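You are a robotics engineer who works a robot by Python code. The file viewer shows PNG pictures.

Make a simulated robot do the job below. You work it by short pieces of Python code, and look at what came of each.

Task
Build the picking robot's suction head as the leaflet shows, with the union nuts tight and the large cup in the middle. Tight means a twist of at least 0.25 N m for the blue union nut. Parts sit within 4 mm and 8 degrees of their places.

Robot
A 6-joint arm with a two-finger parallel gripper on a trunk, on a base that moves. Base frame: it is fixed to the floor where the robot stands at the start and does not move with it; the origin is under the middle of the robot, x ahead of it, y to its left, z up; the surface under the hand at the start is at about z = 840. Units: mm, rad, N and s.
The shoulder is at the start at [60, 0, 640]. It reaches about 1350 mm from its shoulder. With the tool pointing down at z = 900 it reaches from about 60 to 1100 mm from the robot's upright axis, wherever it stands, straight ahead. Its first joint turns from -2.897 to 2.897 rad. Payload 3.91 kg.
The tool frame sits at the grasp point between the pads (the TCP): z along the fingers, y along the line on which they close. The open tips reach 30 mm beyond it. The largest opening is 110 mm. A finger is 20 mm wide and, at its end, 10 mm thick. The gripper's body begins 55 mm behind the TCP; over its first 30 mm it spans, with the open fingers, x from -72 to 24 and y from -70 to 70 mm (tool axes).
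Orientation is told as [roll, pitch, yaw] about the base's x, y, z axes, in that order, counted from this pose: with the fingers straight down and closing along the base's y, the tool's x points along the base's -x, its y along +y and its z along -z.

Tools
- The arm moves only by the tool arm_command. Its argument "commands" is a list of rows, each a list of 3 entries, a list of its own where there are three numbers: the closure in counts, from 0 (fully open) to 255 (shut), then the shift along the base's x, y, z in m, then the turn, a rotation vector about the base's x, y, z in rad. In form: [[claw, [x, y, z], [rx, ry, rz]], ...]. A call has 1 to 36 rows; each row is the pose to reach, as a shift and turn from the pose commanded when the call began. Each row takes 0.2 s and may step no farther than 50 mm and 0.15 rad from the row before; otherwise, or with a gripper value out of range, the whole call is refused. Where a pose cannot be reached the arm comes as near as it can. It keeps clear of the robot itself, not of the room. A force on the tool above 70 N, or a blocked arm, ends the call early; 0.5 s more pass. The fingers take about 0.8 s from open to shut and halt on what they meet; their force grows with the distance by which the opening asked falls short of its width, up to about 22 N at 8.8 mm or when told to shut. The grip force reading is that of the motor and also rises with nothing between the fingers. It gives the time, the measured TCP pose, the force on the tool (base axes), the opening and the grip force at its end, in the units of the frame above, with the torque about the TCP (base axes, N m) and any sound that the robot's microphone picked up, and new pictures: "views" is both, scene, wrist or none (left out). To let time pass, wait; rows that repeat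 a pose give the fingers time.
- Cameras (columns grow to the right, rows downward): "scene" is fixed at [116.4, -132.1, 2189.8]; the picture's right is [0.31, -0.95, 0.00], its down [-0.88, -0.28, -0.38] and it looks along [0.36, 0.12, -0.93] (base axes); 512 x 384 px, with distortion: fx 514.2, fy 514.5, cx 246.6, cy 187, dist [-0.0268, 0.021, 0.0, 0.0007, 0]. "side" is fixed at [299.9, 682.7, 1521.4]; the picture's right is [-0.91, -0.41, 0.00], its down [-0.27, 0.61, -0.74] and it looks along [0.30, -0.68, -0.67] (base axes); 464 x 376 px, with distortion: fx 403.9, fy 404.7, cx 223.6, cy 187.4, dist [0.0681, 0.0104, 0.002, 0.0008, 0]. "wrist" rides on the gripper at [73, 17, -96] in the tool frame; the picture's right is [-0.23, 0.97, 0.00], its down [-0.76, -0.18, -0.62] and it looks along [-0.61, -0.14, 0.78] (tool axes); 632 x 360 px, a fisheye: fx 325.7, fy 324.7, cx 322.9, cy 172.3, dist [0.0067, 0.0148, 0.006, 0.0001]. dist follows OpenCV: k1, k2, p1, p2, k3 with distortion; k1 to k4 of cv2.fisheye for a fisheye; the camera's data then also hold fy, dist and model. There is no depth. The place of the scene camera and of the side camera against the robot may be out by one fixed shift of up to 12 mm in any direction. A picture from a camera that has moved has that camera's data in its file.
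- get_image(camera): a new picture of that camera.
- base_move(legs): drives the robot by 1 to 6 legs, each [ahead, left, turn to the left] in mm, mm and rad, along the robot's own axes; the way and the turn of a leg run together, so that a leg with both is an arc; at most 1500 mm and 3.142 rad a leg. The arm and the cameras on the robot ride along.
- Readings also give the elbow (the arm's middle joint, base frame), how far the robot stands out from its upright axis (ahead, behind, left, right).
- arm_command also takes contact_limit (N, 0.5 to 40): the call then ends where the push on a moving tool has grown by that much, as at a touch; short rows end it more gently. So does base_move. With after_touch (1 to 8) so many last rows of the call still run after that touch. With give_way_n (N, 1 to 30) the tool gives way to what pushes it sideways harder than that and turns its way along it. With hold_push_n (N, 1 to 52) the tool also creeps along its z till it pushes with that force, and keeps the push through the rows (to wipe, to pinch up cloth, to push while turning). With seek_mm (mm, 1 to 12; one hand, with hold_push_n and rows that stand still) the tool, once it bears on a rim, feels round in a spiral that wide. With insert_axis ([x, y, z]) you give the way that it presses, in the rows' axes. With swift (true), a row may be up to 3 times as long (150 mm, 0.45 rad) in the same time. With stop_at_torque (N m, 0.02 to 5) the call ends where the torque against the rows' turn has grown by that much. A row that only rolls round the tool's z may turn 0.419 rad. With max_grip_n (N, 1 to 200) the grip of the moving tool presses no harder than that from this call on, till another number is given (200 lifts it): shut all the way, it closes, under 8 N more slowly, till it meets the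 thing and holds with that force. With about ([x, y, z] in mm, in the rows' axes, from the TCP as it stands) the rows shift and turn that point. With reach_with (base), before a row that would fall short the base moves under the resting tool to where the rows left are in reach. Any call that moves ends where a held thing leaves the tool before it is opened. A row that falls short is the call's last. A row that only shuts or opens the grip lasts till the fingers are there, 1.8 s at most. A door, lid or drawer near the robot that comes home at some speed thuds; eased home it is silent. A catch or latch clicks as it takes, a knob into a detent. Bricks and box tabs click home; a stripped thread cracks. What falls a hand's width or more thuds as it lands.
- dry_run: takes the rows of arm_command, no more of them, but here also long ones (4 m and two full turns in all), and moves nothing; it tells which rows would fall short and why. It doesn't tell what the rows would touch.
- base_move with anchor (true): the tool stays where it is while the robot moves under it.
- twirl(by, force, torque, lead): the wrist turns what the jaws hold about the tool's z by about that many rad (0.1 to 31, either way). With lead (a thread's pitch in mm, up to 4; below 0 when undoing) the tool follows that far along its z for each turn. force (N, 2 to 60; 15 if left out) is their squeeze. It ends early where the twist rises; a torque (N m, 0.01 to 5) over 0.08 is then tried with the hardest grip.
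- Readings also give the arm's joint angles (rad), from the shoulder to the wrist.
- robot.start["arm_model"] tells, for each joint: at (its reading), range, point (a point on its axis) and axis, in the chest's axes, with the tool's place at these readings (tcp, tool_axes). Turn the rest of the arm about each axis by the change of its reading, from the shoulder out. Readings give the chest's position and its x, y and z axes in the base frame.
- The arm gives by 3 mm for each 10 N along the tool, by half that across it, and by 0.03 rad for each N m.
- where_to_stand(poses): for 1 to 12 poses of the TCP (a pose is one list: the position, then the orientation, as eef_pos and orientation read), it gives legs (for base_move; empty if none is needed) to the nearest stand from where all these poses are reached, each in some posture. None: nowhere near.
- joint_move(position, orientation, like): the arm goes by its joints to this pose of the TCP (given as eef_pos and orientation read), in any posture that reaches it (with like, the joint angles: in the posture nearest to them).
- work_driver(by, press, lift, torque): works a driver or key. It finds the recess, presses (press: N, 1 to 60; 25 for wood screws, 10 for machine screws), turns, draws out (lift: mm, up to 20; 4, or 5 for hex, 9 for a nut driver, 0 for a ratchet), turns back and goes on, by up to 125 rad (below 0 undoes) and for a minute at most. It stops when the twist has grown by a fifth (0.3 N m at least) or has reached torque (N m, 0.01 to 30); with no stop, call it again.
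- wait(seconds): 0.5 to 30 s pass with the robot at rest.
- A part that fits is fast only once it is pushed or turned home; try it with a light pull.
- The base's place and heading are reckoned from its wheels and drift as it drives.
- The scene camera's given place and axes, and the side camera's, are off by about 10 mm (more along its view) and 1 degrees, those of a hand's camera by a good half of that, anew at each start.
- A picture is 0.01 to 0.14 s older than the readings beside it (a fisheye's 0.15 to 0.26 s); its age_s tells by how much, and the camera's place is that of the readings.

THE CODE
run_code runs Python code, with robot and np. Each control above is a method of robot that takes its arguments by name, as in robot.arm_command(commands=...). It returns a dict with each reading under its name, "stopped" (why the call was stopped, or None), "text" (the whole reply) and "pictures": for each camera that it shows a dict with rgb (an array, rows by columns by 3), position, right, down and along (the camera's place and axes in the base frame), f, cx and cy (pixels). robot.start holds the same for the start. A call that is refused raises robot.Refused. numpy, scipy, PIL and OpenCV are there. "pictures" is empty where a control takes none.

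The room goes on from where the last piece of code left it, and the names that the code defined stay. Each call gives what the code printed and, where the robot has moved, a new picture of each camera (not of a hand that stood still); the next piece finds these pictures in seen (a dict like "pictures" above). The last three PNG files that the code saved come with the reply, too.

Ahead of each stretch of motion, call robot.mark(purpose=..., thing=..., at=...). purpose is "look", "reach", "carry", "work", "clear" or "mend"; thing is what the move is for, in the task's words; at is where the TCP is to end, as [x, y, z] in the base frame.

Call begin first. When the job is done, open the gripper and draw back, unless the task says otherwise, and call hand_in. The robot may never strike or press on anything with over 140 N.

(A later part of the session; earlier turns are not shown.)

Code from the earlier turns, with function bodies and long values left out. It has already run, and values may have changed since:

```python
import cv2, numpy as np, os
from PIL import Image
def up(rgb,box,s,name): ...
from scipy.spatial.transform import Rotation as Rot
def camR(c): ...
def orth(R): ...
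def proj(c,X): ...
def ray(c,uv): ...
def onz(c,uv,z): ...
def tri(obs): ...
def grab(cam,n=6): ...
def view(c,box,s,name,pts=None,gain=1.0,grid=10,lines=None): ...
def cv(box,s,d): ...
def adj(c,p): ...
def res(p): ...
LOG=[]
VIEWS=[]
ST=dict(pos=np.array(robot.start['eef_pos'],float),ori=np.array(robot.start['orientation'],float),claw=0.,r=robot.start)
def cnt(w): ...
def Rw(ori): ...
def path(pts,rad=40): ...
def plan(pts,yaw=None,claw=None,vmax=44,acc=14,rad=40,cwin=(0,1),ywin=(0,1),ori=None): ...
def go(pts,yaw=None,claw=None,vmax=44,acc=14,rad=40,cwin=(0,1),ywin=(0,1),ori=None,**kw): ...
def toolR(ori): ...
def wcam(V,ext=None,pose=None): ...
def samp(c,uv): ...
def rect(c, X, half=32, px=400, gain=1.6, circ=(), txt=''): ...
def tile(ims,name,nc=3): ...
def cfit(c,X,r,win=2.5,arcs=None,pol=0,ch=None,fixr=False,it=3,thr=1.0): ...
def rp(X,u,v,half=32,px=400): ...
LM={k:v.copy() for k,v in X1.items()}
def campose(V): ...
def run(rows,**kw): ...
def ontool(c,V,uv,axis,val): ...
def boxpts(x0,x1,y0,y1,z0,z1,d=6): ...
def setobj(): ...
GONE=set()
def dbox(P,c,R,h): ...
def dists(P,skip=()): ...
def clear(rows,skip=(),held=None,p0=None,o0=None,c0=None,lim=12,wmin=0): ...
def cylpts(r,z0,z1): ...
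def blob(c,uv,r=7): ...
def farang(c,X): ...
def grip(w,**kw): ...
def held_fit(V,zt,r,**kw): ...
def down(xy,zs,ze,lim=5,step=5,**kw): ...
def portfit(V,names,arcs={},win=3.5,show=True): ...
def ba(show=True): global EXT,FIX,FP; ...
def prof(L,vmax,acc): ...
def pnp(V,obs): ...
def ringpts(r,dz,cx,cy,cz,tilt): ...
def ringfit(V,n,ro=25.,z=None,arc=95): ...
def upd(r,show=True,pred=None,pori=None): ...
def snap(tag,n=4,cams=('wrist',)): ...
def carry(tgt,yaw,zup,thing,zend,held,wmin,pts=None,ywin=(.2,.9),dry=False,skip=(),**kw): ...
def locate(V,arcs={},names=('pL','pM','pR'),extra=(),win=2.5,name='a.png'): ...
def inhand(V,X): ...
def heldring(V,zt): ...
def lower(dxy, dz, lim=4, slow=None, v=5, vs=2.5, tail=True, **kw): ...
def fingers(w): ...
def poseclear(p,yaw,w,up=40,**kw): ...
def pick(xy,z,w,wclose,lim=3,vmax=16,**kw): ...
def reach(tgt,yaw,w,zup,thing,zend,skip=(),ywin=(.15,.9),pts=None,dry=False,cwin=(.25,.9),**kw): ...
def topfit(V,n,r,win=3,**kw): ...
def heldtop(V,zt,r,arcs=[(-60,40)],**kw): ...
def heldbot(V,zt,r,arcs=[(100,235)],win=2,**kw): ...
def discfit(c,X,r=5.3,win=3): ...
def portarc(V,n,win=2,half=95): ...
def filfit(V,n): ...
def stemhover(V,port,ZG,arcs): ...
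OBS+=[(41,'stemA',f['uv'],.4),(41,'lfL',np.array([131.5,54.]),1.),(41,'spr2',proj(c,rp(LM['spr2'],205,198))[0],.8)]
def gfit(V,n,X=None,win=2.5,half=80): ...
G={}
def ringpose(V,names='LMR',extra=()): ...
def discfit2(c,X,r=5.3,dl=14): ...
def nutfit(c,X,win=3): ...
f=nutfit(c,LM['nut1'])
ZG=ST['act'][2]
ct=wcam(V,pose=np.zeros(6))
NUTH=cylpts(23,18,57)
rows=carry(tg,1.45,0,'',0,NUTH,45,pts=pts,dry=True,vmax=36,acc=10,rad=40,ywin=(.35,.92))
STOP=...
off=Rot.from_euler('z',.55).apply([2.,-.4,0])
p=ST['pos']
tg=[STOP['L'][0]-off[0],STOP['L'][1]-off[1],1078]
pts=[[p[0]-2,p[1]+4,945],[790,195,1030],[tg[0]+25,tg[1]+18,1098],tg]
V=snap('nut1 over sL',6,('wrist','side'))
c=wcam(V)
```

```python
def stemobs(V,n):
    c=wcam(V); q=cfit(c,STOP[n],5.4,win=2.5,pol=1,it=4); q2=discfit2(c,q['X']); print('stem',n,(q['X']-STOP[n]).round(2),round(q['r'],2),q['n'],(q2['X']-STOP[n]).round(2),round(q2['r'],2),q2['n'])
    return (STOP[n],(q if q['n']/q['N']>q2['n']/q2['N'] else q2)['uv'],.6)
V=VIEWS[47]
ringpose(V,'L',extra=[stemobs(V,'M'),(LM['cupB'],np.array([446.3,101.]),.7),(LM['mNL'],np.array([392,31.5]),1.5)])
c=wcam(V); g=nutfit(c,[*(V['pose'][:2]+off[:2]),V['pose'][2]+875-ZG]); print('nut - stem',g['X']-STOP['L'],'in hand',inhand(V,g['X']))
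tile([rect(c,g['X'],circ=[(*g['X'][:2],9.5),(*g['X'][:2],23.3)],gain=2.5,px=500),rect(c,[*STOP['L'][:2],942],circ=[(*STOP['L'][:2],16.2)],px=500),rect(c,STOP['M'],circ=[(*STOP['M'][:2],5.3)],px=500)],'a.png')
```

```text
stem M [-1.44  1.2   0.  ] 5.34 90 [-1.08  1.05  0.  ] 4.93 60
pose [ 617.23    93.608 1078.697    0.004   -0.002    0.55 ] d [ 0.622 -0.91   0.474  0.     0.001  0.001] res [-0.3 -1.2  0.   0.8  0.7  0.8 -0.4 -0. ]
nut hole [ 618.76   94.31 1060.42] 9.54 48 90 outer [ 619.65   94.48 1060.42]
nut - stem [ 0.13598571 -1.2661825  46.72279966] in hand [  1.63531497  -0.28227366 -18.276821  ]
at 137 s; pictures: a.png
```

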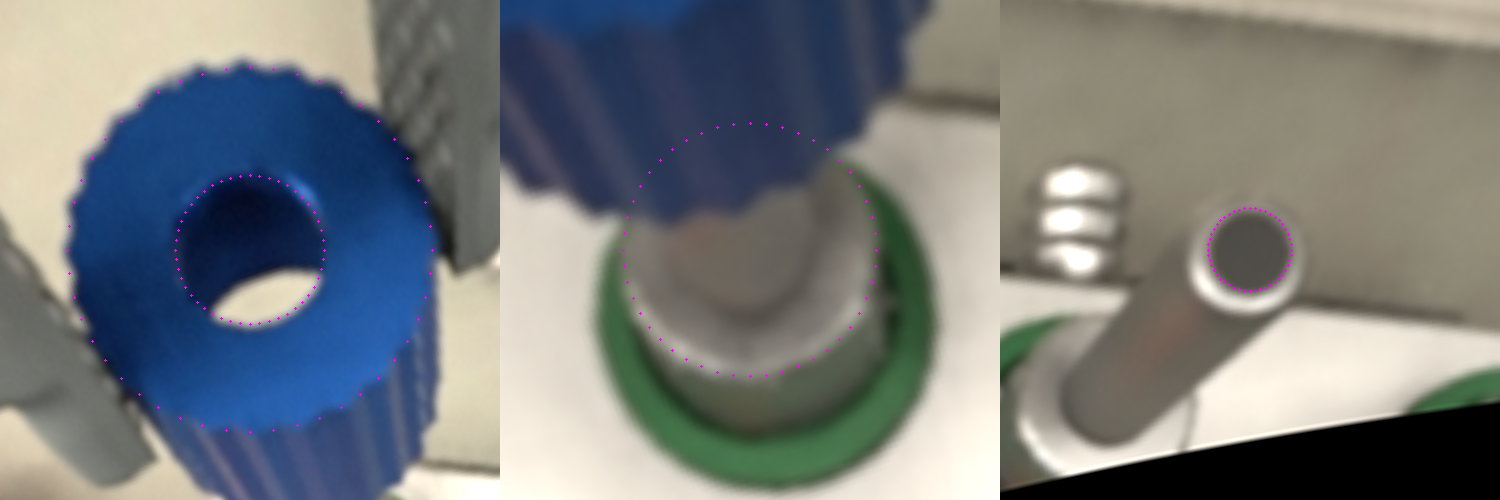

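```python
ST['pos']=V['pose'][:3].copy(); z0=ST['pos'][2]
d=Rot.from_euler('z',-.55).apply([-.6,1.2,0])
r=lower(d[:2],z0-968,lim=3.5,slow=(39,47),vs=3)
print('went',z0-ST['act'][2],'nut top',ST['act'][2]-18.3); print(r['text'])
V=snap('nut1 down',6,('wrist','side')); c=wcam(V)
view(c,(100,0,520,260),3,'a.png',gain=1.5,grid=20)
view(V['side'],(150,110,270,230),6,'b.png',gain=1.2)
```

```text
t 143.0 pos [616.7, 96.1, 974.6] ori [0.007, -0.009, 0.551] F [4.1, 1.3, -1.2] T [0.1, -0.07, -0.02] w 47.5 gf 22.3 stop stopped in row 25: the force on the tool changed by as much as was asked; the commanded pose now lies on the row's line, as far along as the tool got
went 104.09704965619801 nut top 956.3000000000001
time_s: 143.0
eef_pos: [616.7, 96.1, 974.6]
orientation: [0.007, -0.009, 0.551]
ft_force: [4.1, 1.3, -1.2]
torque: [0.1, -0.07, -0.02]
grip_width: 47.5
grasp_force: 22.3
joint angles: [-0.168, -0.056, 0.0, 1.806, 0.007, 1.382, -0.384]
elbow: [72.3, 0.2, 1235.2]
joints allow a turn about the tool's z of: [3.316, -2.618]
robot x, y, heading: [-2.1, -3.1, 0.004]
stands out: [734.0, 305.0, 305.0, 305.0]
chest position: [61.6, 1.1, 639.0]
chest axes: [[1.0, 0.0, -0.0031], [0.0, 1.0, -0.0004], [0.0031, 0.0004, 1.0]]
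stopped in row 25: the force on the tool changed by as much as was asked; the commanded pose now lies on the row's line, as far along as the tool got
view 48 nut1 down [616.79   96.438 974.732   0.006  -0.008   0.551]
at 143 s; pictures: scene, wrist, side, a.png, b.png
```

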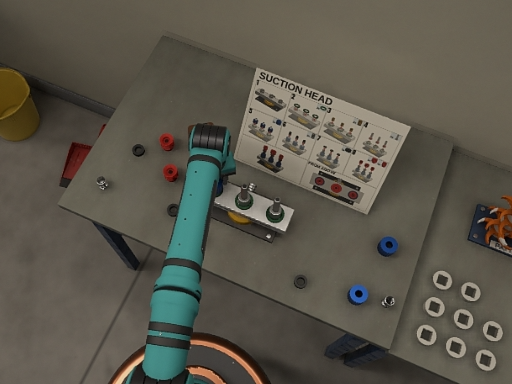

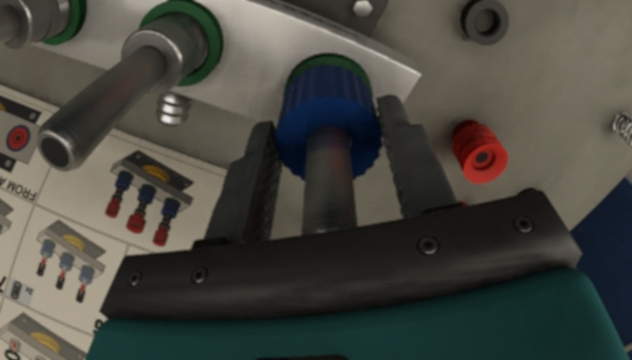

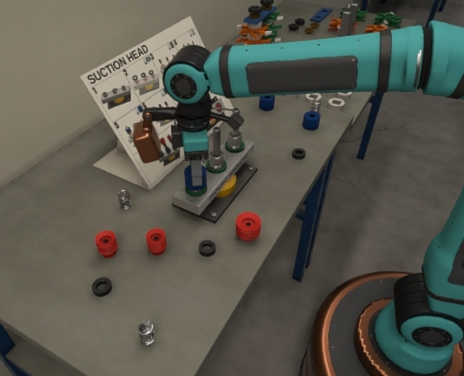

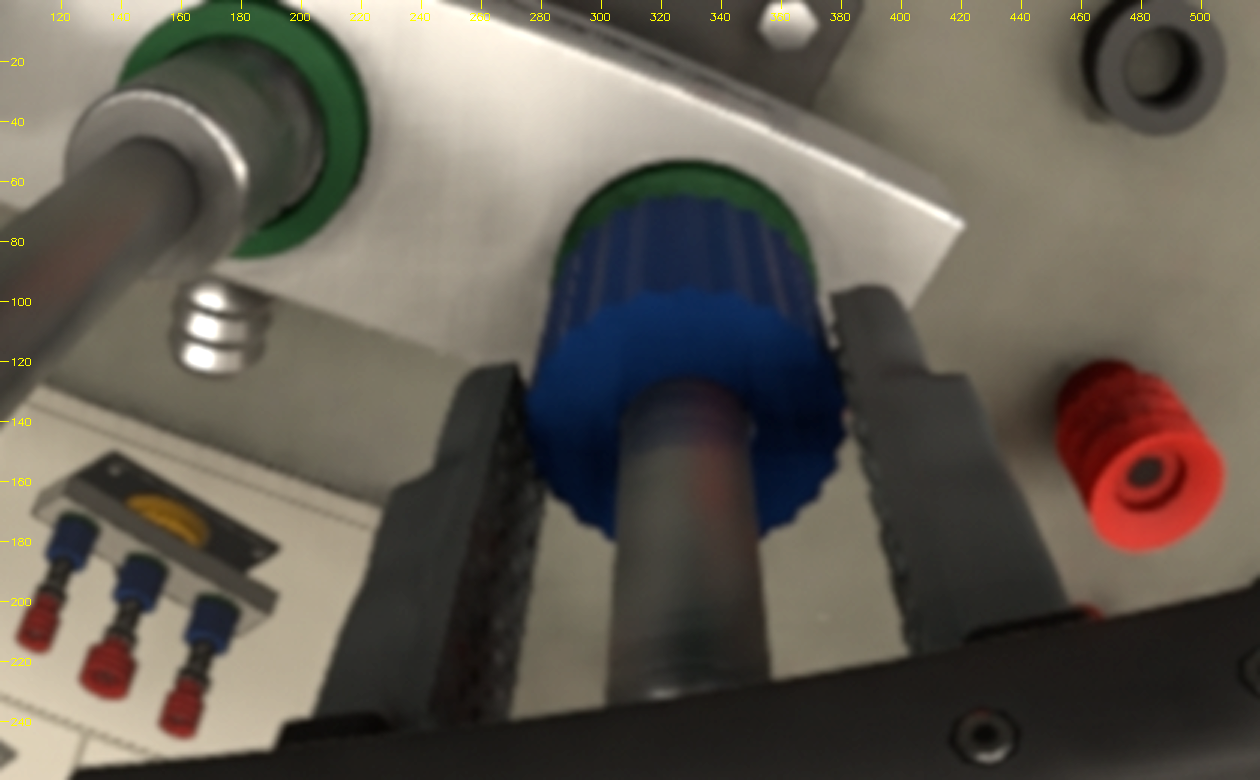

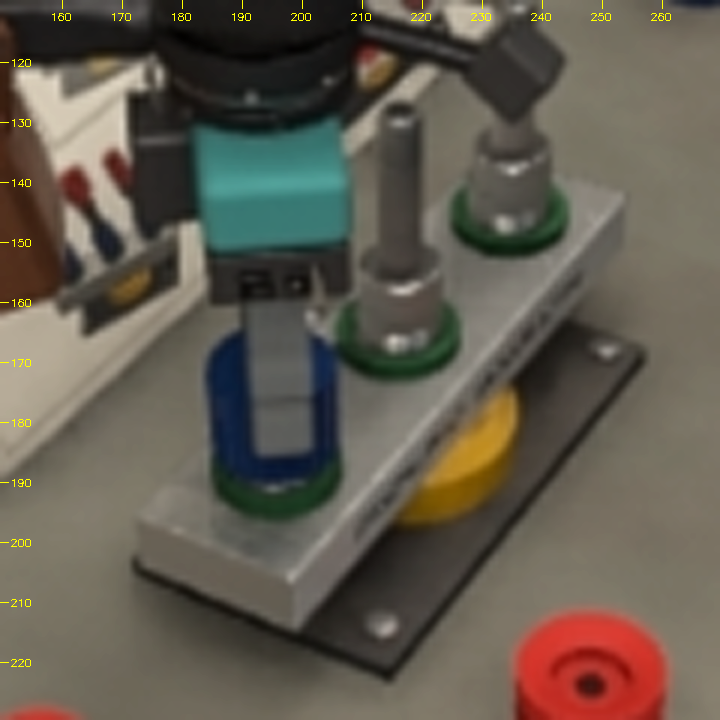

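```python
def turnrows(dyaw,step,claw,dz=0,ease=True):
    n=int(np.ceil(abs(dyaw)/step))+(1 if ease else 0); w=np.ones(n)
    if ease and n>2: w[0]=w[-1]=.5
    f=np.cumsum(w)/w.sum()
    return [[int(claw),[0,0,float(dz*u/1e3)],[0,0,float(dyaw*u)]] for u in f]
rows=turnrows(-1.5,.149,ST['claw']); print(clear(rows,skip=('sL','sLf','pL','fL'),wmin=47,lim=20))
robot.mark(purpose='work',thing='blue union nut, left',at=[618,96,973])
r=run(rows,about=[2.1,.5,0],hold_push_n=5,stop_at_torque=.3); print(r['text'])
V=snap('nut1 turn1',4,('wrist','side')); c=wcam(V)
view(V['side'],(150,110,270,230),6,'b.png',gain=1.2)
```

```text
clear(12 rows): [(13.3, ('box', 'sM'), 11), (14.2, ('body', 'sM'), 7)]
[(13.3, ('box', 'sM'), 11), (14.2, ('body', 'sM'), 7)]
t 145.8 pos [617.1, 97.5, 973.3] ori [0.006, -0.009, -0.946] F [1.3, 0.9, 3.7] T [0.0, 0.01, 0.05] w 47.5 gf 22.0 stop None
time_s: 145.8
eef_pos: [617.1, 97.5, 973.3]
orientation: [0.006, -0.009, -0.946]
ft_force: [1.3, 0.9, 3.7]
torque: [0.0, 0.01, 0.05]
grip_width: 47.5
grasp_force: 22.0
joint angles: [-0.176, -0.054, 0.0, 1.806, -0.005, 1.379, 1.121]
elbow: [76.2, 2.9, 1233.4]
joints allow a turn about the tool's z of: [1.745, -4.014]
robot x, y, heading: [-2.2, -3.1, 0.004]
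stands out: [716.0, 305.0, 305.0, 305.0]
chest position: [61.2, 1.0, 639.0]
chest axes: [[1.0, 0.0, -0.0026], [0.0, 1.0, -0.0004], [0.0026, 0.0004, 1.0]]
view 49 nut1 turn1 [617.337  97.622 973.128   0.006  -0.008  -0.946]
at 146 s; pictures: scene, wrist, side, b.png
```

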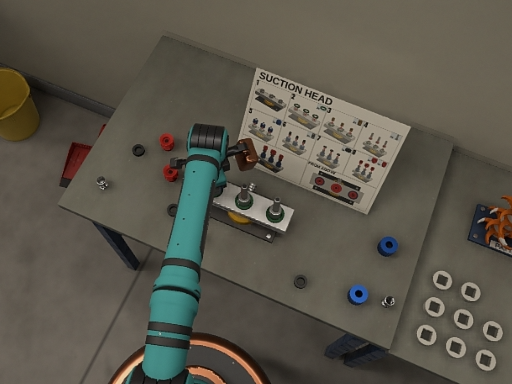

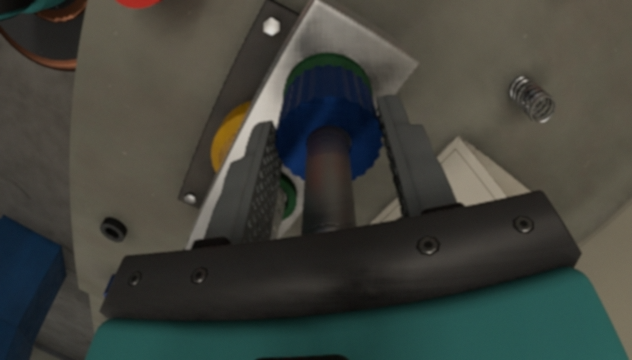

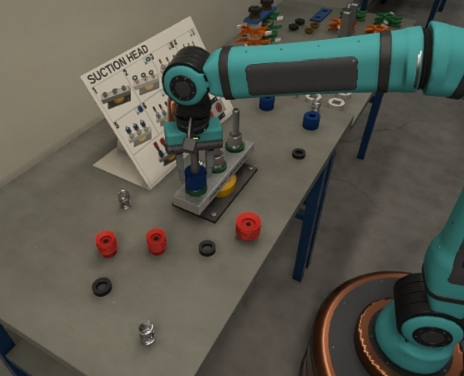

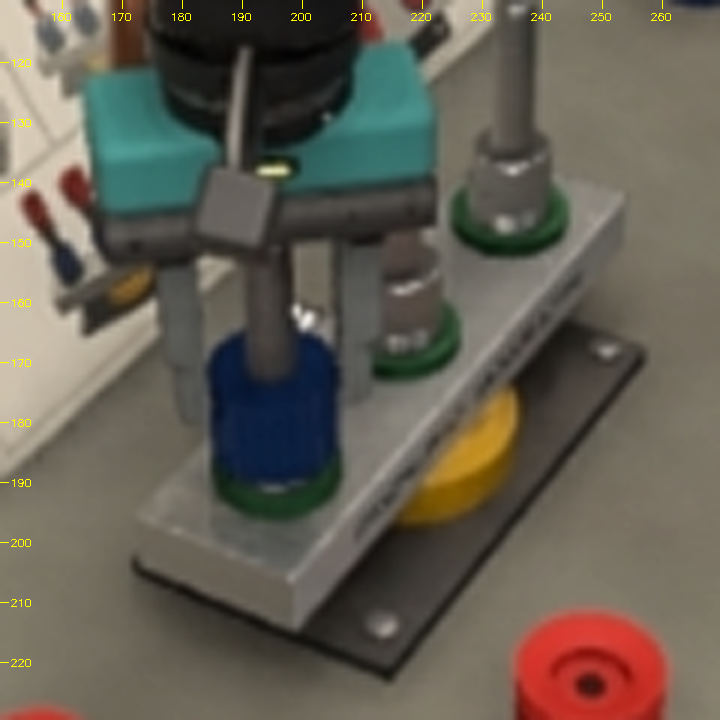

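```python
def rewind(dyaw,shift=(0,0,0),wopen=58,wclose=0,step=.41):
    ko=int(round(cnt(wopen))); sh=[float(x)/1e3 for x in shift]
    rows=[[ko,[0,0,0],[0,0,0]],[ko,sh,[0,0,.14]]]
    rest=dyaw-.14-.1; n=int(np.ceil(rest/step))
    rows+=[[ko,sh,[0,0,float(.14+rest*(i+1)/n)]] for i in range(n)]+[[ko,sh,[0,0,float(dyaw)]],[int(round(cnt(wclose))),sh,[0,0,float(dyaw)]]]
    return rows
def run(rows,**kw):
    pred=ST['pos']+1000*np.array(rows[-1][1]); pori=(Rot.from_rotvec(rows[-1][2])*Rw(ST['ori'])).as_euler('xyz')
    if 'about' in kw or 'hold_push_n' in kw: pred=None
    r=robot.arm_command(commands=rows,**kw); ST['claw']=rows[-1][0]; return upd(r,True,pred,pori)
ST['pos']=VIEWS[49]['pose'][:3].copy()
rows=rewind(3.65,shift=(1.4,-1.5,1.))
clear(rows[:-1],skip=('sL','sLf','pL','fL'),wmin=47,lim=20)
try: print(robot.dry_run(commands=rows)['text'])
except Exception as e: print(e)
```

```text
clear(12 rows): [(13.9, ('body', 'sM'), 11), (14.6, ('box', 'sM'), 0)]
every row is in reach
at 146 s; pictures: scene, wrist, side
```

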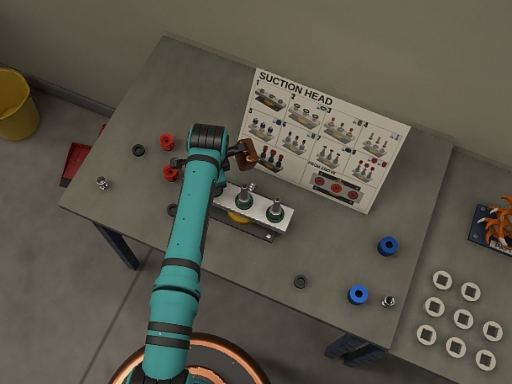

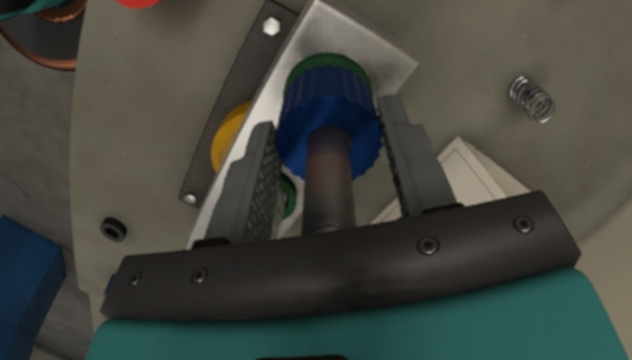

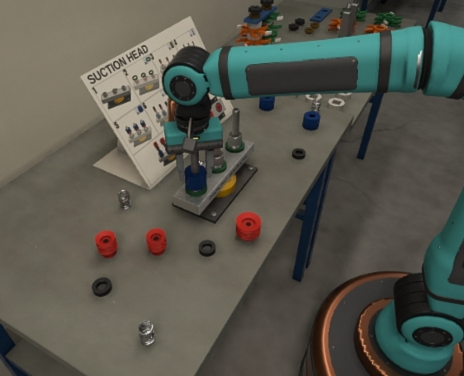

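```python
robot.mark(purpose='work',thing='blue union nut, left',at=[619,96,971])
r=run(rows)
V=snap('nut1 regrip',3); ct=wcam(V,pose=np.zeros(6))
r=run(turnrows(-3.65,.3,ST['claw']),hold_push_n=3,stop_at_torque=.15)
V2=snap('nut1 turn2',4,('wrist','side'))
a=view(VIEWS[49]['side'],(170,150,230,210),8,None,gain=1.2); b=view(V2['side'],(170,150,230,210),8,None,gain=1.2); tile([a,b],'a.png',2)
tile([view(W['wrist'],(250,30,410,210),3,None,gain=1.6) for W in(VIEWS[49],V,V2)],'b.png')
```

```text
t 151.2 pos [619.4, 96.0, 973.4] ori [0.001, -0.008, 2.7] F [0.8, -1.9, 1.5] T [0.01, -0.07, 0.03] w 47.5 gf 22.2 stop None
view 50 nut1 regrip [619.435  96.409 973.295   0.002  -0.006   2.701]
t 154.7 pos [617.4, 96.5, 972.0] ori [-0.002, -0.001, -0.949] F [-6.0, 1.8, 3.1] T [0.19, 0.1, 0.0] w 47.5 gf 21.9 stop None
view 51 nut1 turn2 [617.518  97.247 972.045  -0.001  -0.001  -0.949]
at 155 s; pictures: scene, wrist, side, a.png, b.png
```

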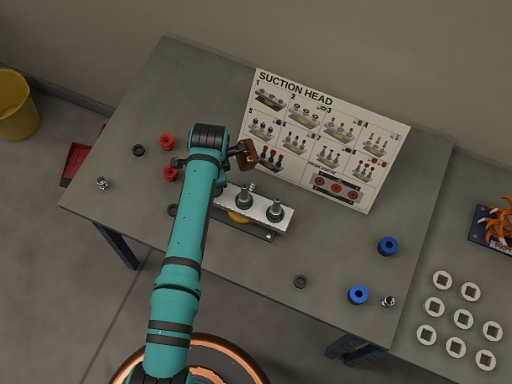

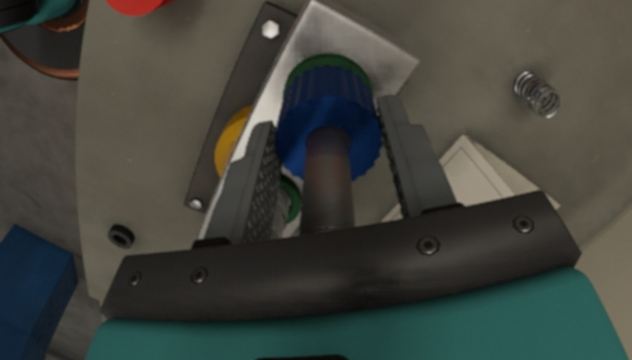

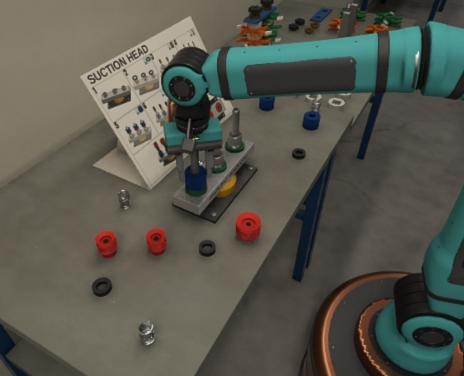

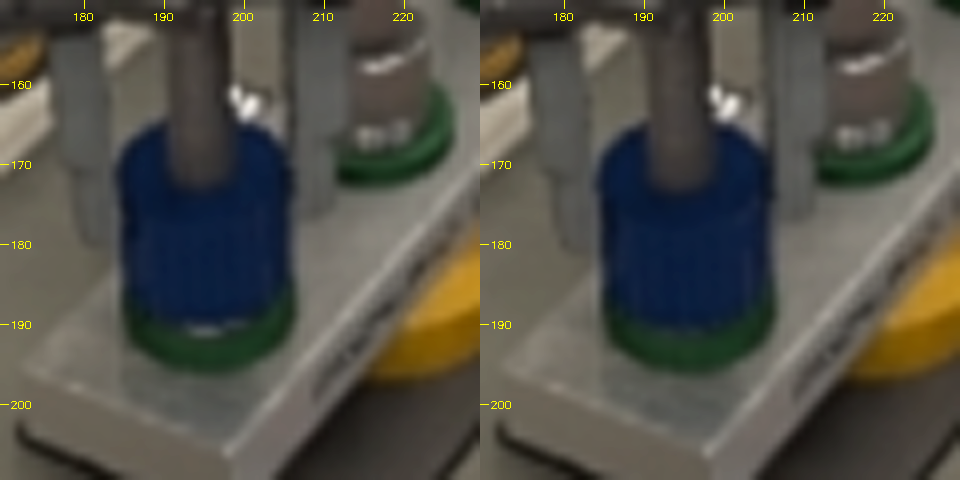

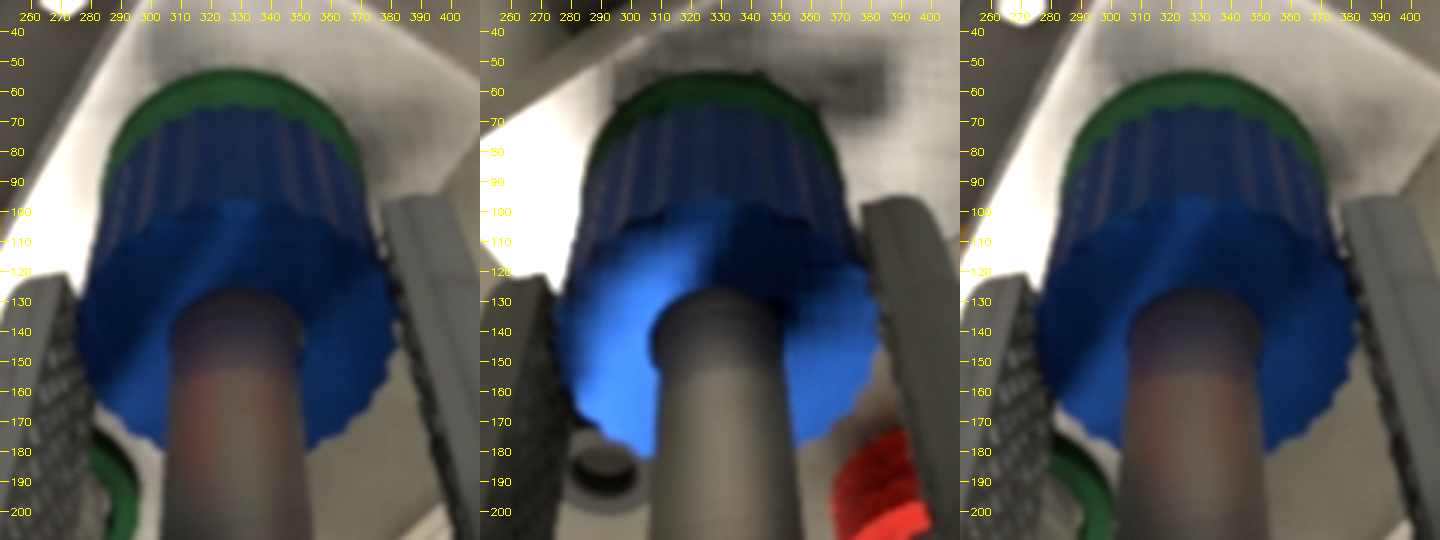

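```python
def stroke(back,fwd,shift=(0,0,0),wclose=42.5,tq=.15,step=.3,push=3):
    a=run(rewind(back,shift=shift,wclose=wclose))
    if a['stopped']: return a
    return run(turnrows(-fwd,step,ST['claw']),hold_push_n=push,stop_at_torque=tq)
r=stroke(3.65,3.65,shift=(-1.2,0.1,.3))
if not r['stopped']: r=stroke(3.65,3.65,shift=(0,0,.3))
V2=snap('nut1 turn4',4,('wrist','side'))
a=view(VIEWS[51]['side'],(170,150,230,210),8,None,gain=1.2); b=view(V2['side'],(170,150,230,210),8,None,gain=1.2); tile([a,b],'a.png',2)
tile([view(W['wrist'],(250,30,410,210),3,None,gain=1.6) for W in(VIEWS[51],V2)],'b.png',2)
```

```text
t 159.0 pos [617.2, 96.2, 971.6] ori [0.0, -0.005, 2.703] F [-0.4, -1.8, 0.8] T [-0.03, 0.05, 0.03] w 47.8 gf 11.0 stop None
t 162.3 pos [618.1, 96.8, 970.2] ori [0.003, -0.008, -0.948] F [0.2, -3.4, 0.1] T [0.06, -0.18, 0.03] w 47.8 gf 11.2 stop None
t 165.9 pos [618.0, 96.3, 968.5] ori [0.006, -0.006, 2.703] F [-2.3, -1.9, 0.2] T [-0.02, 0.02, -0.04] w 47.9 gf 10.8 stop None
t 169.3 pos [618.7, 97.6, 968.0] ori [0.003, -0.01, -0.953] F [0.9, -2.7, 2.6] T [-0.05, -0.06, 0.07] w 47.9 gf 10.6 stop None
view 52 nut1 turn4 [618.634  97.195 968.484   0.004  -0.008  -0.952]
at 169 s; pictures: scene, wrist, side, a.png, b.png
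```

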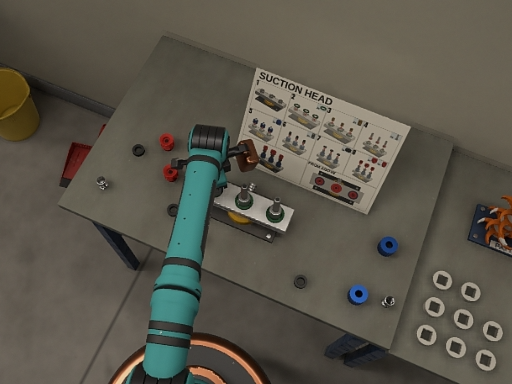

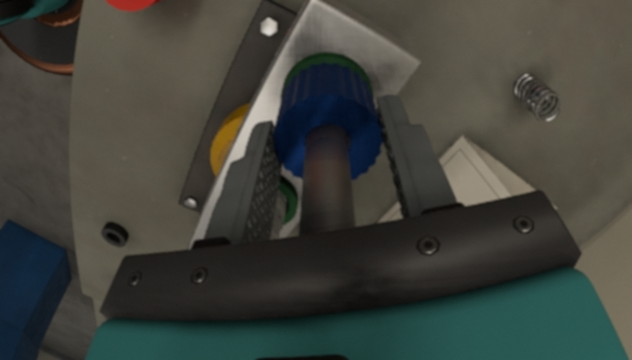

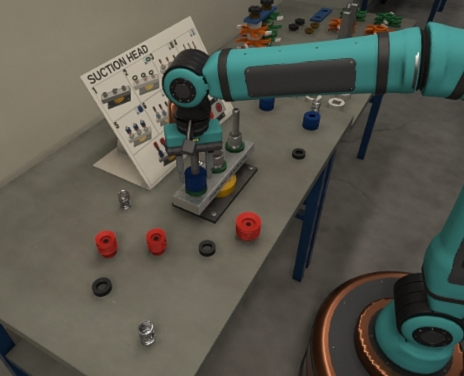

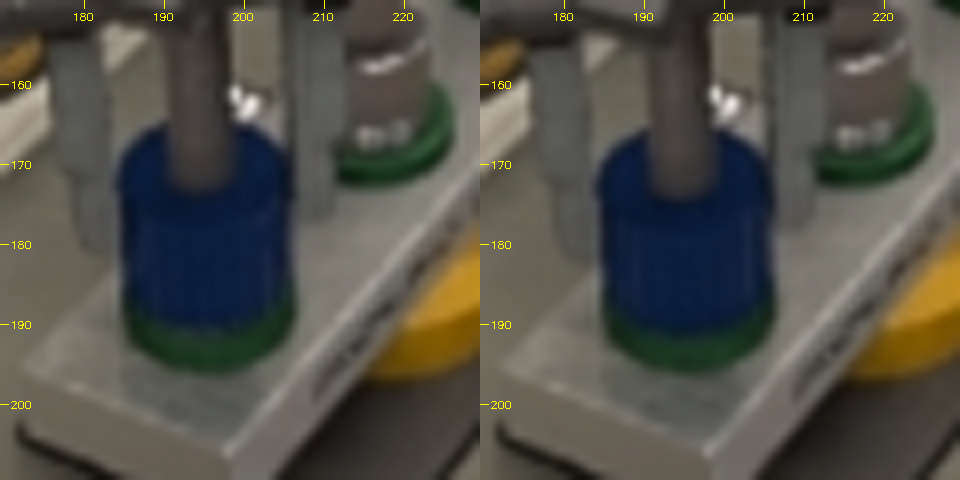

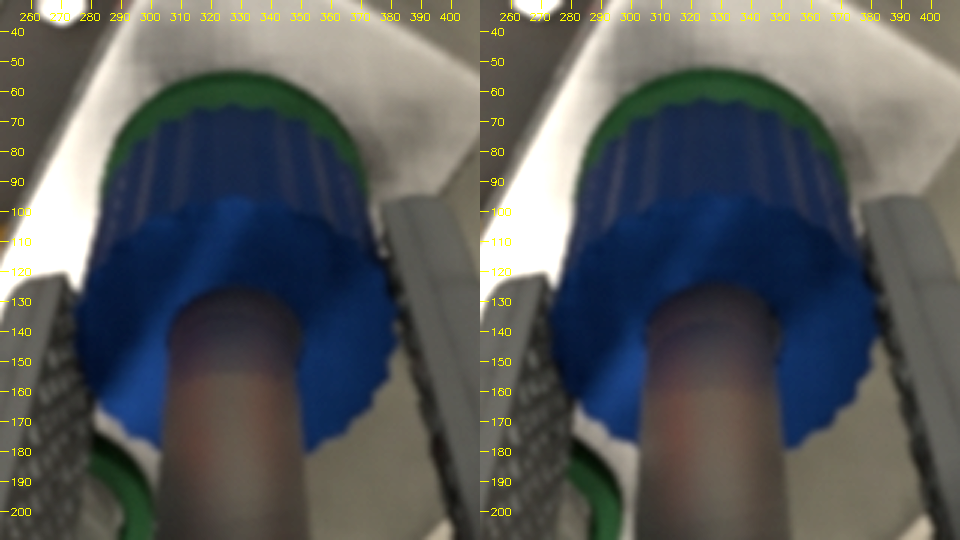

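```python
for i in range(3):
    r=stroke(3.65,3.65,shift=(0,-.5 if i==0 else 0,1.5))
    if r['stopped']: break
print(r['text'])
V2=snap('nut1 turn',4,('wrist','side'))
a=view(VIEWS[52]['side'],(170,150,230,210),8,None,gain=1.2); b=view(V2['side'],(170,150,230,210),8,None,gain=1.2); tile([a,b],'a.png',2)
```

```text
t 173.3 pos [617.4, 98.5, 969.1] ori [0.006, -0.006, 2.701] F [0.0, -0.9, -0.4] T [-0.03, 0.07, -0.03] w 47.5 gf 10.7 stop None
t 176.7 pos [618.5, 95.2, 968.5] ori [0.003, -0.007, -0.952] F [0.9, -1.6, 1.0] T [-0.01, -0.08, 0.02] w 47.5 gf 11.3 stop None
t 180.2 pos [616.8, 96.8, 969.3] ori [0.001, -0.011, 2.698] F [-2.7, -1.2, 0.2] T [0.03, -0.03, 0.02] w 47.5 gf 10.8 stop None
t 183.6 pos [617.9, 95.8, 967.6] ori [0.0, -0.007, -0.947] F [0.2, -3.5, 0.8] T [0.05, -0.18, 0.04] w 47.5 gf 11.2 stop None
t 187.2 pos [617.2, 97.3, 968.9] ori [0.001, -0.007, 2.702] F [-0.8, -0.4, 0.4] T [0.01, -0.03, -0.08] w 47.5 gf 11.2 stop None
t 190.6 pos [618.4, 95.9, 967.6] ori [0.003, -0.007, -0.952] F [2.7, -2.9, 3.2] T [0.02, -0.08, 0.05] w 47.5 gf 10.7 stop None
time_s: 190.6
eef_pos: [618.4, 95.9, 967.6]
orientation: [0.003, -0.007, -0.952]
ft_force: [2.7, -2.9, 3.2]
torque: [0.02, -0.08, 0.05]
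grip_width: 47.5
grasp_force: 10.7
joint angles: [-0.173, -0.051, 0.0, 1.815, -0.005, 1.368, 1.127]
elbow: [77.1, 4.7, 1236.3]
joints allow a turn about the tool's z of: [1.745, -4.014]
robot x, y, heading: [-2.2, -3.1, 0.004]
stands out: [717.0, 305.0, 305.0, 305.0]
chest position: [61.3, 0.8, 639.0]
chest axes: [[1.0, 0.0, -0.0028], [0.0, 1.0, 0.0], [0.0028, 0.0, 1.0]]
view 53 nut1 turn [618.49   95.651 967.787   0.003  -0.006  -0.952]
at 191 s; pictures: scene, wrist, side, a.png
```

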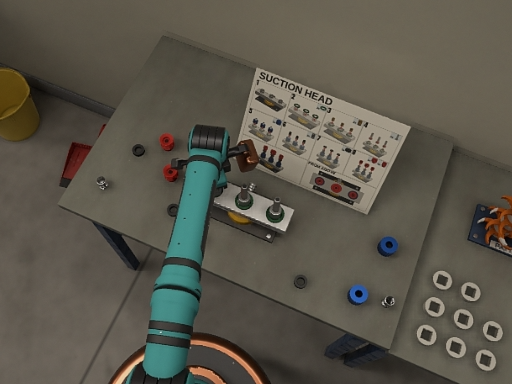

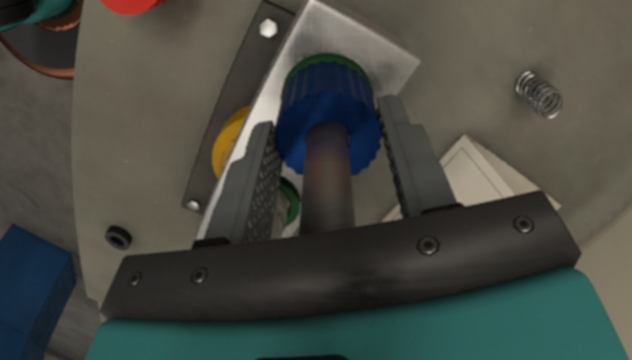

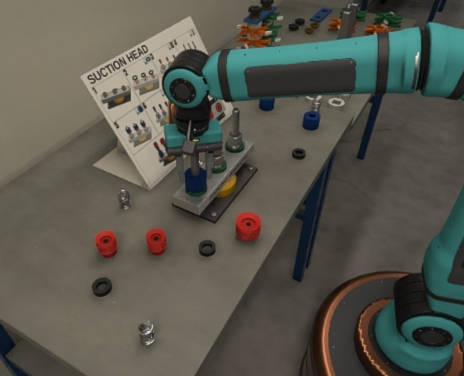

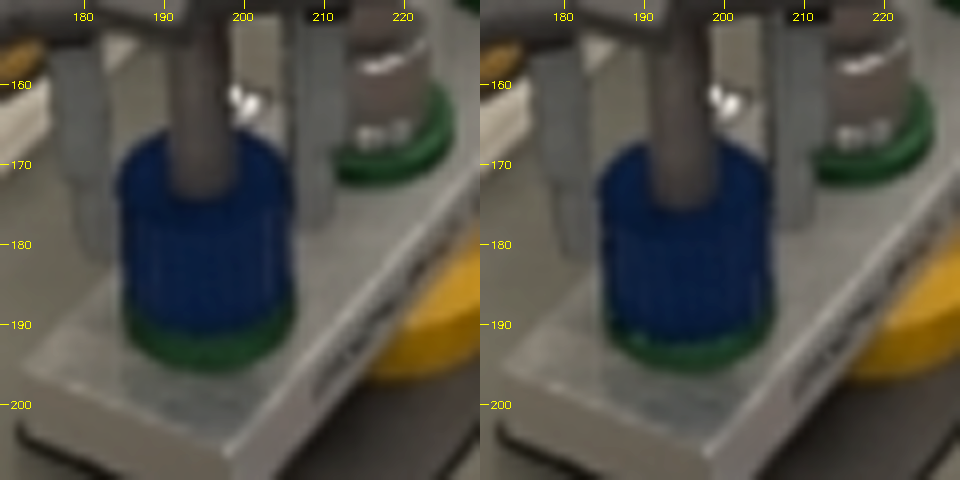

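```python
r=stroke(3.65,3.65,shift=(.2,-.5,.8),step=.2)
print(r['text'])
V2=snap('nut1 turn',4,('wrist','side'))
a=view(VIEWS[53]['side'],(170,150,230,210),8,None,gain=1.2); b=view(V2['side'],(170,150,230,210),8,None,gain=1.2); tile([a,b],'a.png',2)
```

```text
t 194.6 pos [617.2, 97.6, 967.5] ori [0.0, -0.005, 2.702] F [-1.6, 0.4, 0.4] T [0.03, -0.02, 0.1] w 47.5 gf 11.1 stop None
t 197.5 pos [618.2, 97.0, 967.4] ori [-0.002, -0.007, 0.803] F [0.2, -0.6, -0.6] T [0.01, 0.0, -0.12] w 47.8 gf 11.9 stop stopped in row 13: the torque grew by the amount asked; the commanded pose is now the measured one
time_s: 197.5
eef_pos: [618.2, 97.0, 967.4]
orientation: [-0.002, -0.007, 0.803]
ft_force: [0.2, -0.6, -0.6]
torque: [0.01, 0.0, -0.12]
grip_width: 47.8
grasp_force: 11.9
joint angles: [-0.171, -0.051, 0.0, 1.815, 0.003, 1.368, -0.632]
elbow: [77.5, 3.1, 1235.3]
joints allow a turn about the tool's z of: [3.665, -2.269]
robot x, y, heading: [-2.3, -3.1, 0.004]
stands out: [722.0, 305.0, 305.0, 305.0]
chest position: [61.2, 0.9, 639.0]
chest axes: [[1.0, -0.0001, -0.0028], [0.0001, 1.0, -0.0003], [0.0028, 0.0003, 1.0]]
stopped in row 13: the torque grew by the amount asked; the commanded pose is now the measured one
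view 54 nut1 turn [617.664  97.313 967.534  -0.     -0.006   0.802]
at 198 s; pictures: scene, wrist, side, a.png
```

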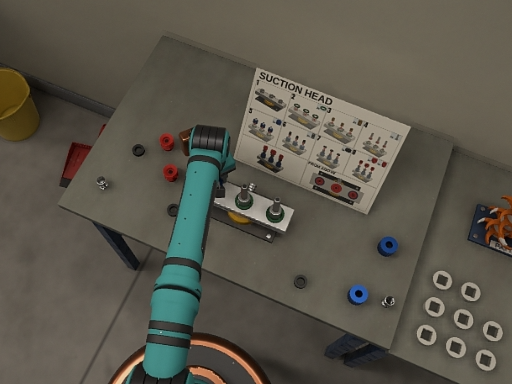

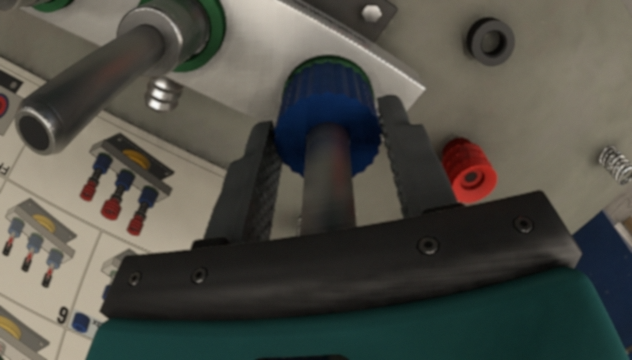

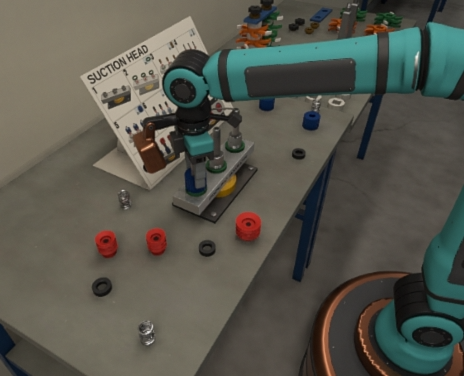

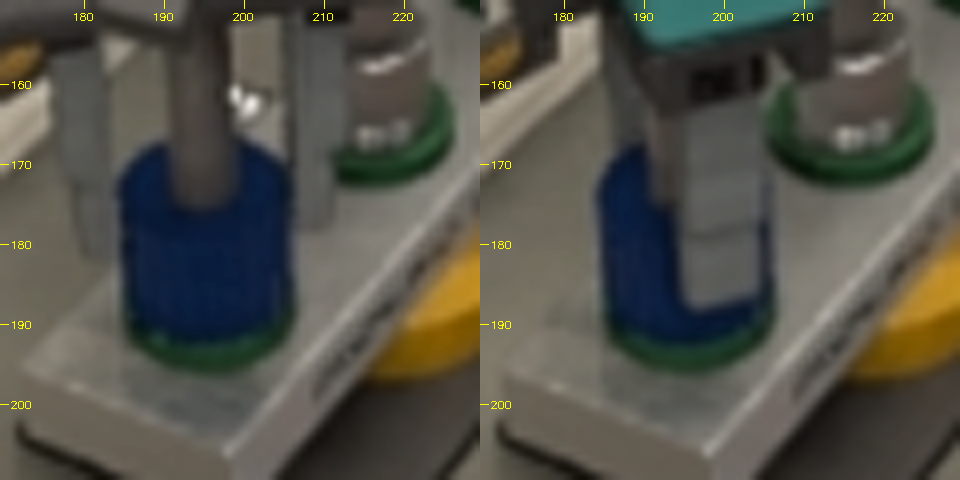

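```python
def nudge(a,n=4,tq=.65):
    return run([[255,[0,0,0],[0,0,float(-a*(i+1)/n)]] for i in range(n)],stop_at_torque=tq)
grip(0)
r=nudge(.12)
```

```text
t 198.1 pos [618.2, 97.1, 967.3] ori [-0.002, -0.006, 0.807] F [-0.4, -0.5, 1.3] T [0.01, 0.0, -0.22] w 47.4 gf 21.1 stop None
    {'mean force': [0.22, -0.32, 0.52]}
t 200.0 pos [618.5, 97.3, 967.5] ori [0.001, -0.005, 0.706] F [-0.2, -0.4, 0.2] T [-0.13, -0.03, 0.26] w 47.4 gf 21.4 stop None
at 200 s; pictures: scene, wrist, side
```

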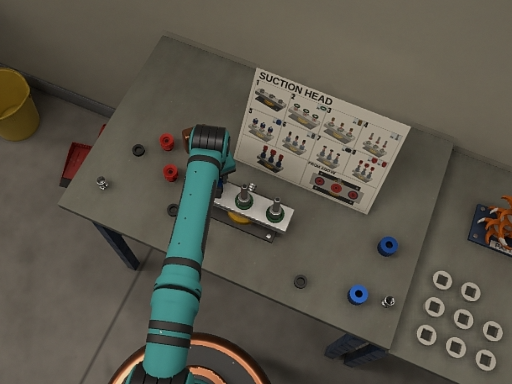

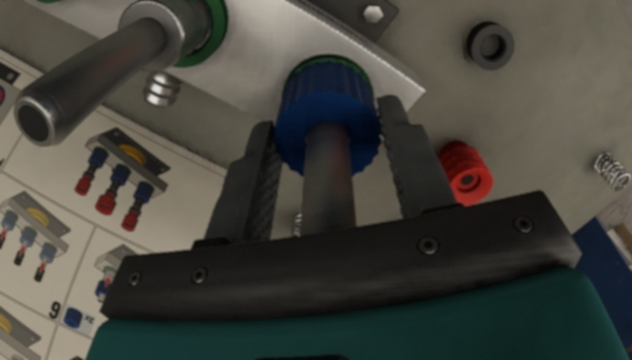

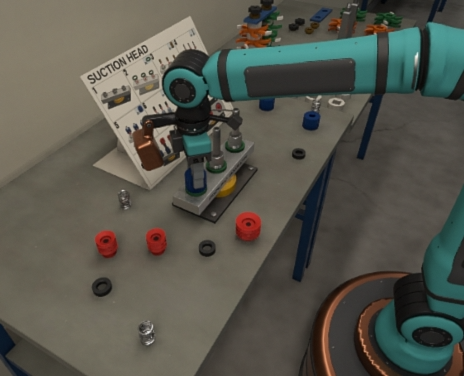

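```python
r=nudge(.12,tq=.35)
```

```text
t 201.2 pos [617.7, 97.7, 966.8] ori [-0.003, -0.011, 0.578] F [0.4, -1.1, -0.5] T [-0.08, -0.03, 0.12] w 47.2 gf 20.8 stop None
at 201 s; pictures: scene, wrist, side
```

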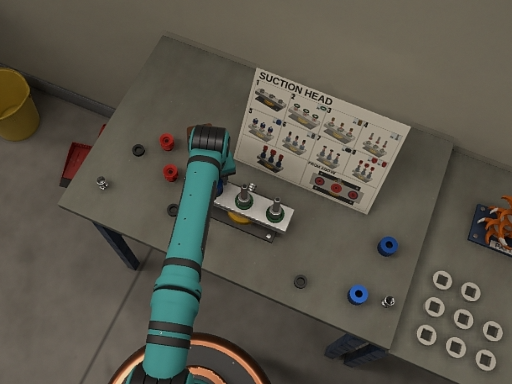

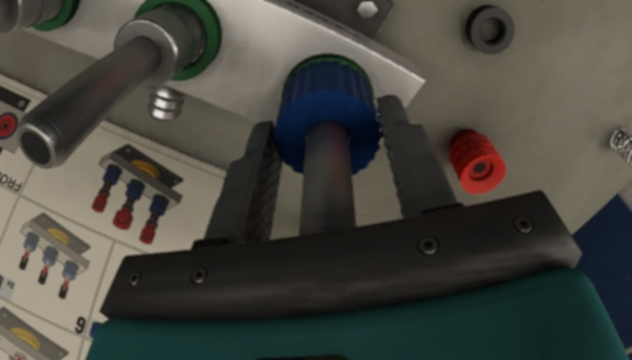

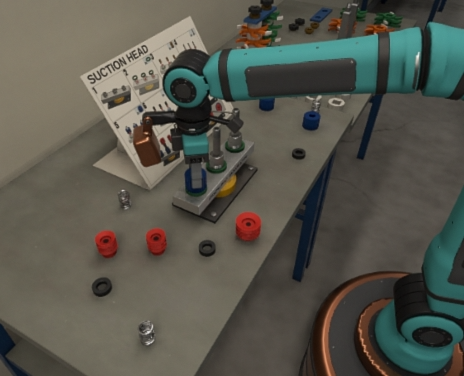

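```python
V=snap('nut1 nudge2',6)
def ribs(V,zt=21.5,c0=(1.,-.3)):
    ct=wcam(V,pose=np.zeros(6)); a=np.deg2rad(np.arange(110,225,.25)); zs=np.arange(zt+3,zt+30,.5)
    Pn=np.stack([c0[0]+23*np.cos(a)[None]+0*zs[:,None],c0[1]+23*np.sin(a)[None]+0*zs[:,None],-zs[:,None]+0*a[None]],-1)
    s=samp(ct,proj(ct,Pn.reshape(-1,3))).reshape(len(zs),len(a),3); return s
ims=[np.clip(cv2.resize(ribs(W),None,fx=2,fy=2)*4,0,255).astype(np.uint8) for W in(VIEWS[53],VIEWS[54],V)]
Image.fromarray(np.vstack(ims)).save('a.png')
tile([view(W['wrist'],(265,45,395,190),4,None,gain=2.2) for W in(VIEWS[53],VIEWS[54],V)],'b.png')
for l in LOG[-4:]: print(l['text'].replace('\n',' | '))
```

```text
view 55 nut1 nudge2 [618.224  97.222 967.361  -0.002  -0.01    0.578]
time_s: 197.5 | eef_pos: [618.2, 97.0, 967.4] | orientation: [-0.002, -0.007, 0.803] | ft_force: [0.2, -0.6, -0.6] | torque: [0.01, 0.0, -0.12] | grip_width: 47.8 | grasp_force: 11.9 | joint angles: [-0.171, -0.051, 0.0, 1.815, 0.003, 1.368, -0.632] | elbow: [77.5, 3.1, 1235.3] | joints allow a turn about the tool's z of: [3.665, -2.269] | robot x, y, heading: [-2.3, -3.1, 0.004] | stands out: [722.0, 305.0, 305.0, 305.0] | chest position: [61.2, 0.9, 639.0] | chest axes: [[1.0, -0.0001, -0.0028], [0.0001, 1.0, -0.0003], [0.0028, 0.0003, 1.0]] | stopped in row 13: the torque grew by the amount asked; the commanded pose is now the measured one
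time_s: 198.1 | eef_pos: [618.2, 97.1, 967.3] | orientation: [-0.002, -0.006, 0.807] | ft_force: [-0.4, -0.5, 1.3] | mean force: [0.22, -0.32, 0.52] | torque: [0.01, 0.0, -0.22] | grip_width: 47.4 | grasp_force: 21.1 | joint angles: [-0.171, -0.051, 0.0, 1.815, 0.002, 1.37, -0.635] | elbow: [77.5, 3.1, 1235.3] | joints allow a turn about the tool's z of: [3.665, -2.269] | robot x, y, heading: [-2.2, -3.1, 0.004] | stands out: [722.0, 305.0, 305.0, 305.0] | chest position: [61.2, 1.0, 639.0] | chest axes: [[1.0, 0.0, -0.0027], [0.0, 1.0, -0.0003], [0.0027, 0.0003, 1.0]]
time_s: 200.0 | eef_pos: [618.5, 97.3, 967.5] | orientation: [0.001, -0.005, 0.706] | ft_force: [-0.2, -0.4, 0.2] | torque: [-0.13, -0.03, 0.26] | grip_width: 47.4 | grasp_force: 21.4 | joint angles: [-0.171, -0.051, 0.0, 1.815, 0.002, 1.368, -0.534] | elbow: [77.5, 3.1, 1235.3] | joints allow a turn about the tool's z of: [3.491, -2.443] | robot x, y, heading: [-2.2, -3.1, 0.004] | stands out: [728.0, 305.0, 305.0, 305.0] | chest position: [61.4, 1.0, 639.0] | chest axes: [[1.0, 0.0, -0.0029], [0.0, 1.0, -0.0003], [0.0029, 0.0003, 1.0]]
time_s: 201.2 | eef_pos: [617.7, 97.7, 966.8] | orientation: [-0.003, -0.011, 0.578] | ft_force: [0.4, -1.1, -0.5] | torque: [-0.08, -0.03, 0.12] | grip_width: 47.2 | grasp_force: 20.8 | joint angles: [-0.171, -0.052, 0.0, 1.817, 0.002, 1.365, -0.408] | elbow: [75.5, 1.0, 1233.5] | joints allow a turn about the tool's z of: [3.316, -2.618] | robot x, y, heading: [-2.2, -3.1, 0.004] | stands out: [734.0, 305.0, 305.0, 305.0] | chest position: [61.3, 1.0, 639.0] | chest axes: [[1.0, 0.0, -0.0028], [0.0, 1.0, -0.0003], [0.0028, 0.0003, 1.0]]
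at 201 s; pictures: a.png, b.png
```

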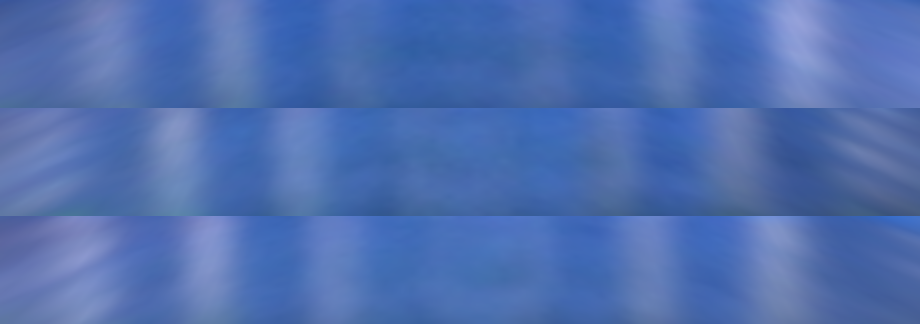

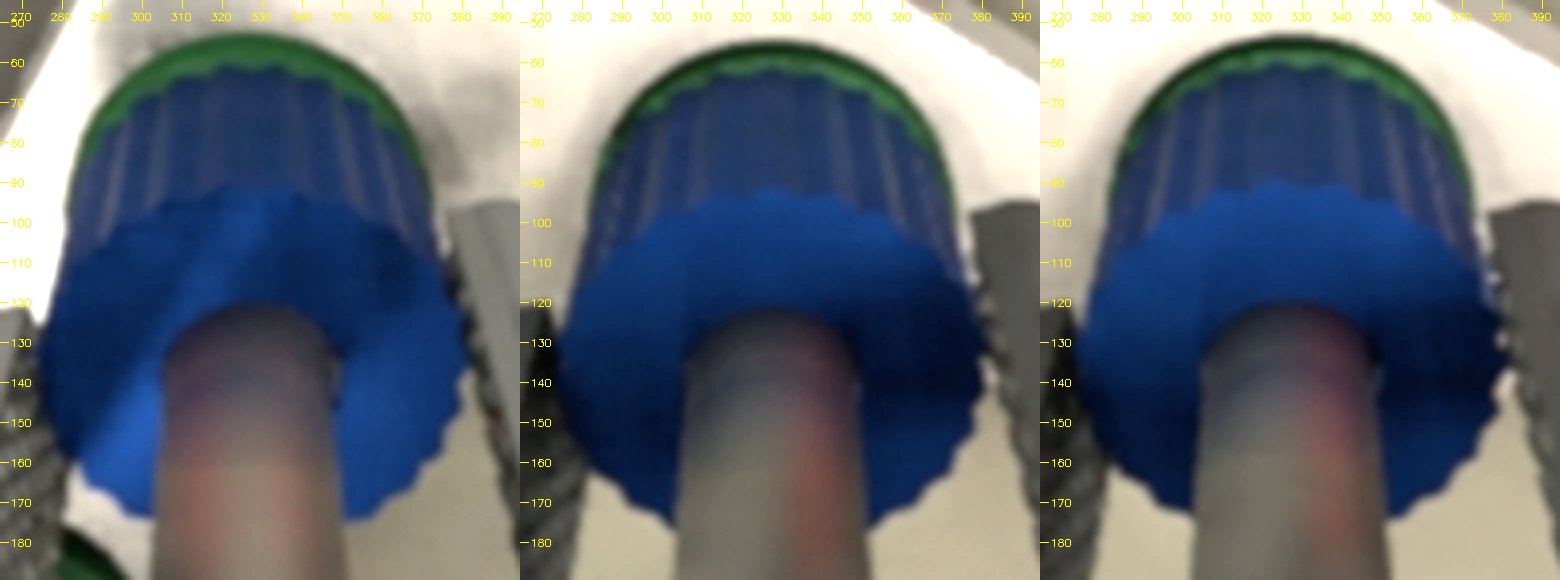

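```python
r=nudge(1.2,n=24,tq=.3); print(r['text'])
V2=snap('nut1 nudge3',6)
ims=[np.clip(cv2.resize(ribs(W),None,fx=2,fy=2)*4,0,255).astype(np.uint8) for W in(V,V2)]
Image.fromarray(np.vstack(ims)).save('a.png')
```

```text
t 206.3 pos [618.2, 96.2, 967.9] ori [-0.003, -0.005, -0.616] F [-0.9, -2.4, -0.7] T [-0.04, -0.01, 0.37] w 47.6 gf 21.4 stop None
time_s: 206.3
eef_pos: [618.2, 96.2, 967.9]
orientation: [-0.003, -0.005, -0.616]
ft_force: [-0.9, -2.4, -0.7]
torque: [-0.04, -0.01, 0.37]
grip_width: 47.6
grasp_force: 21.4
joint angles: [-0.175, -0.051, 0.0, 1.812, -0.007, 1.374, 0.792]
elbow: [74.6, 1.7, 1232.7]
joints allow a turn about the tool's z of: [2.094, -3.665]
robot x, y, heading: [-2.2, -3.1, 0.004]
stands out: [736.0, 305.0, 305.0, 305.0]
chest position: [61.2, 0.9, 639.0]
chest axes: [[1.0, -0.0001, -0.0027], [0.0001, 1.0, -0.0001], [0.0027, 0.0001, 1.0]]
view 56 nut1 nudge3 [618.324  96.499 968.406  -0.002  -0.006  -0.616]
at 206 s; pictures: scene, wrist, side, a.png
```

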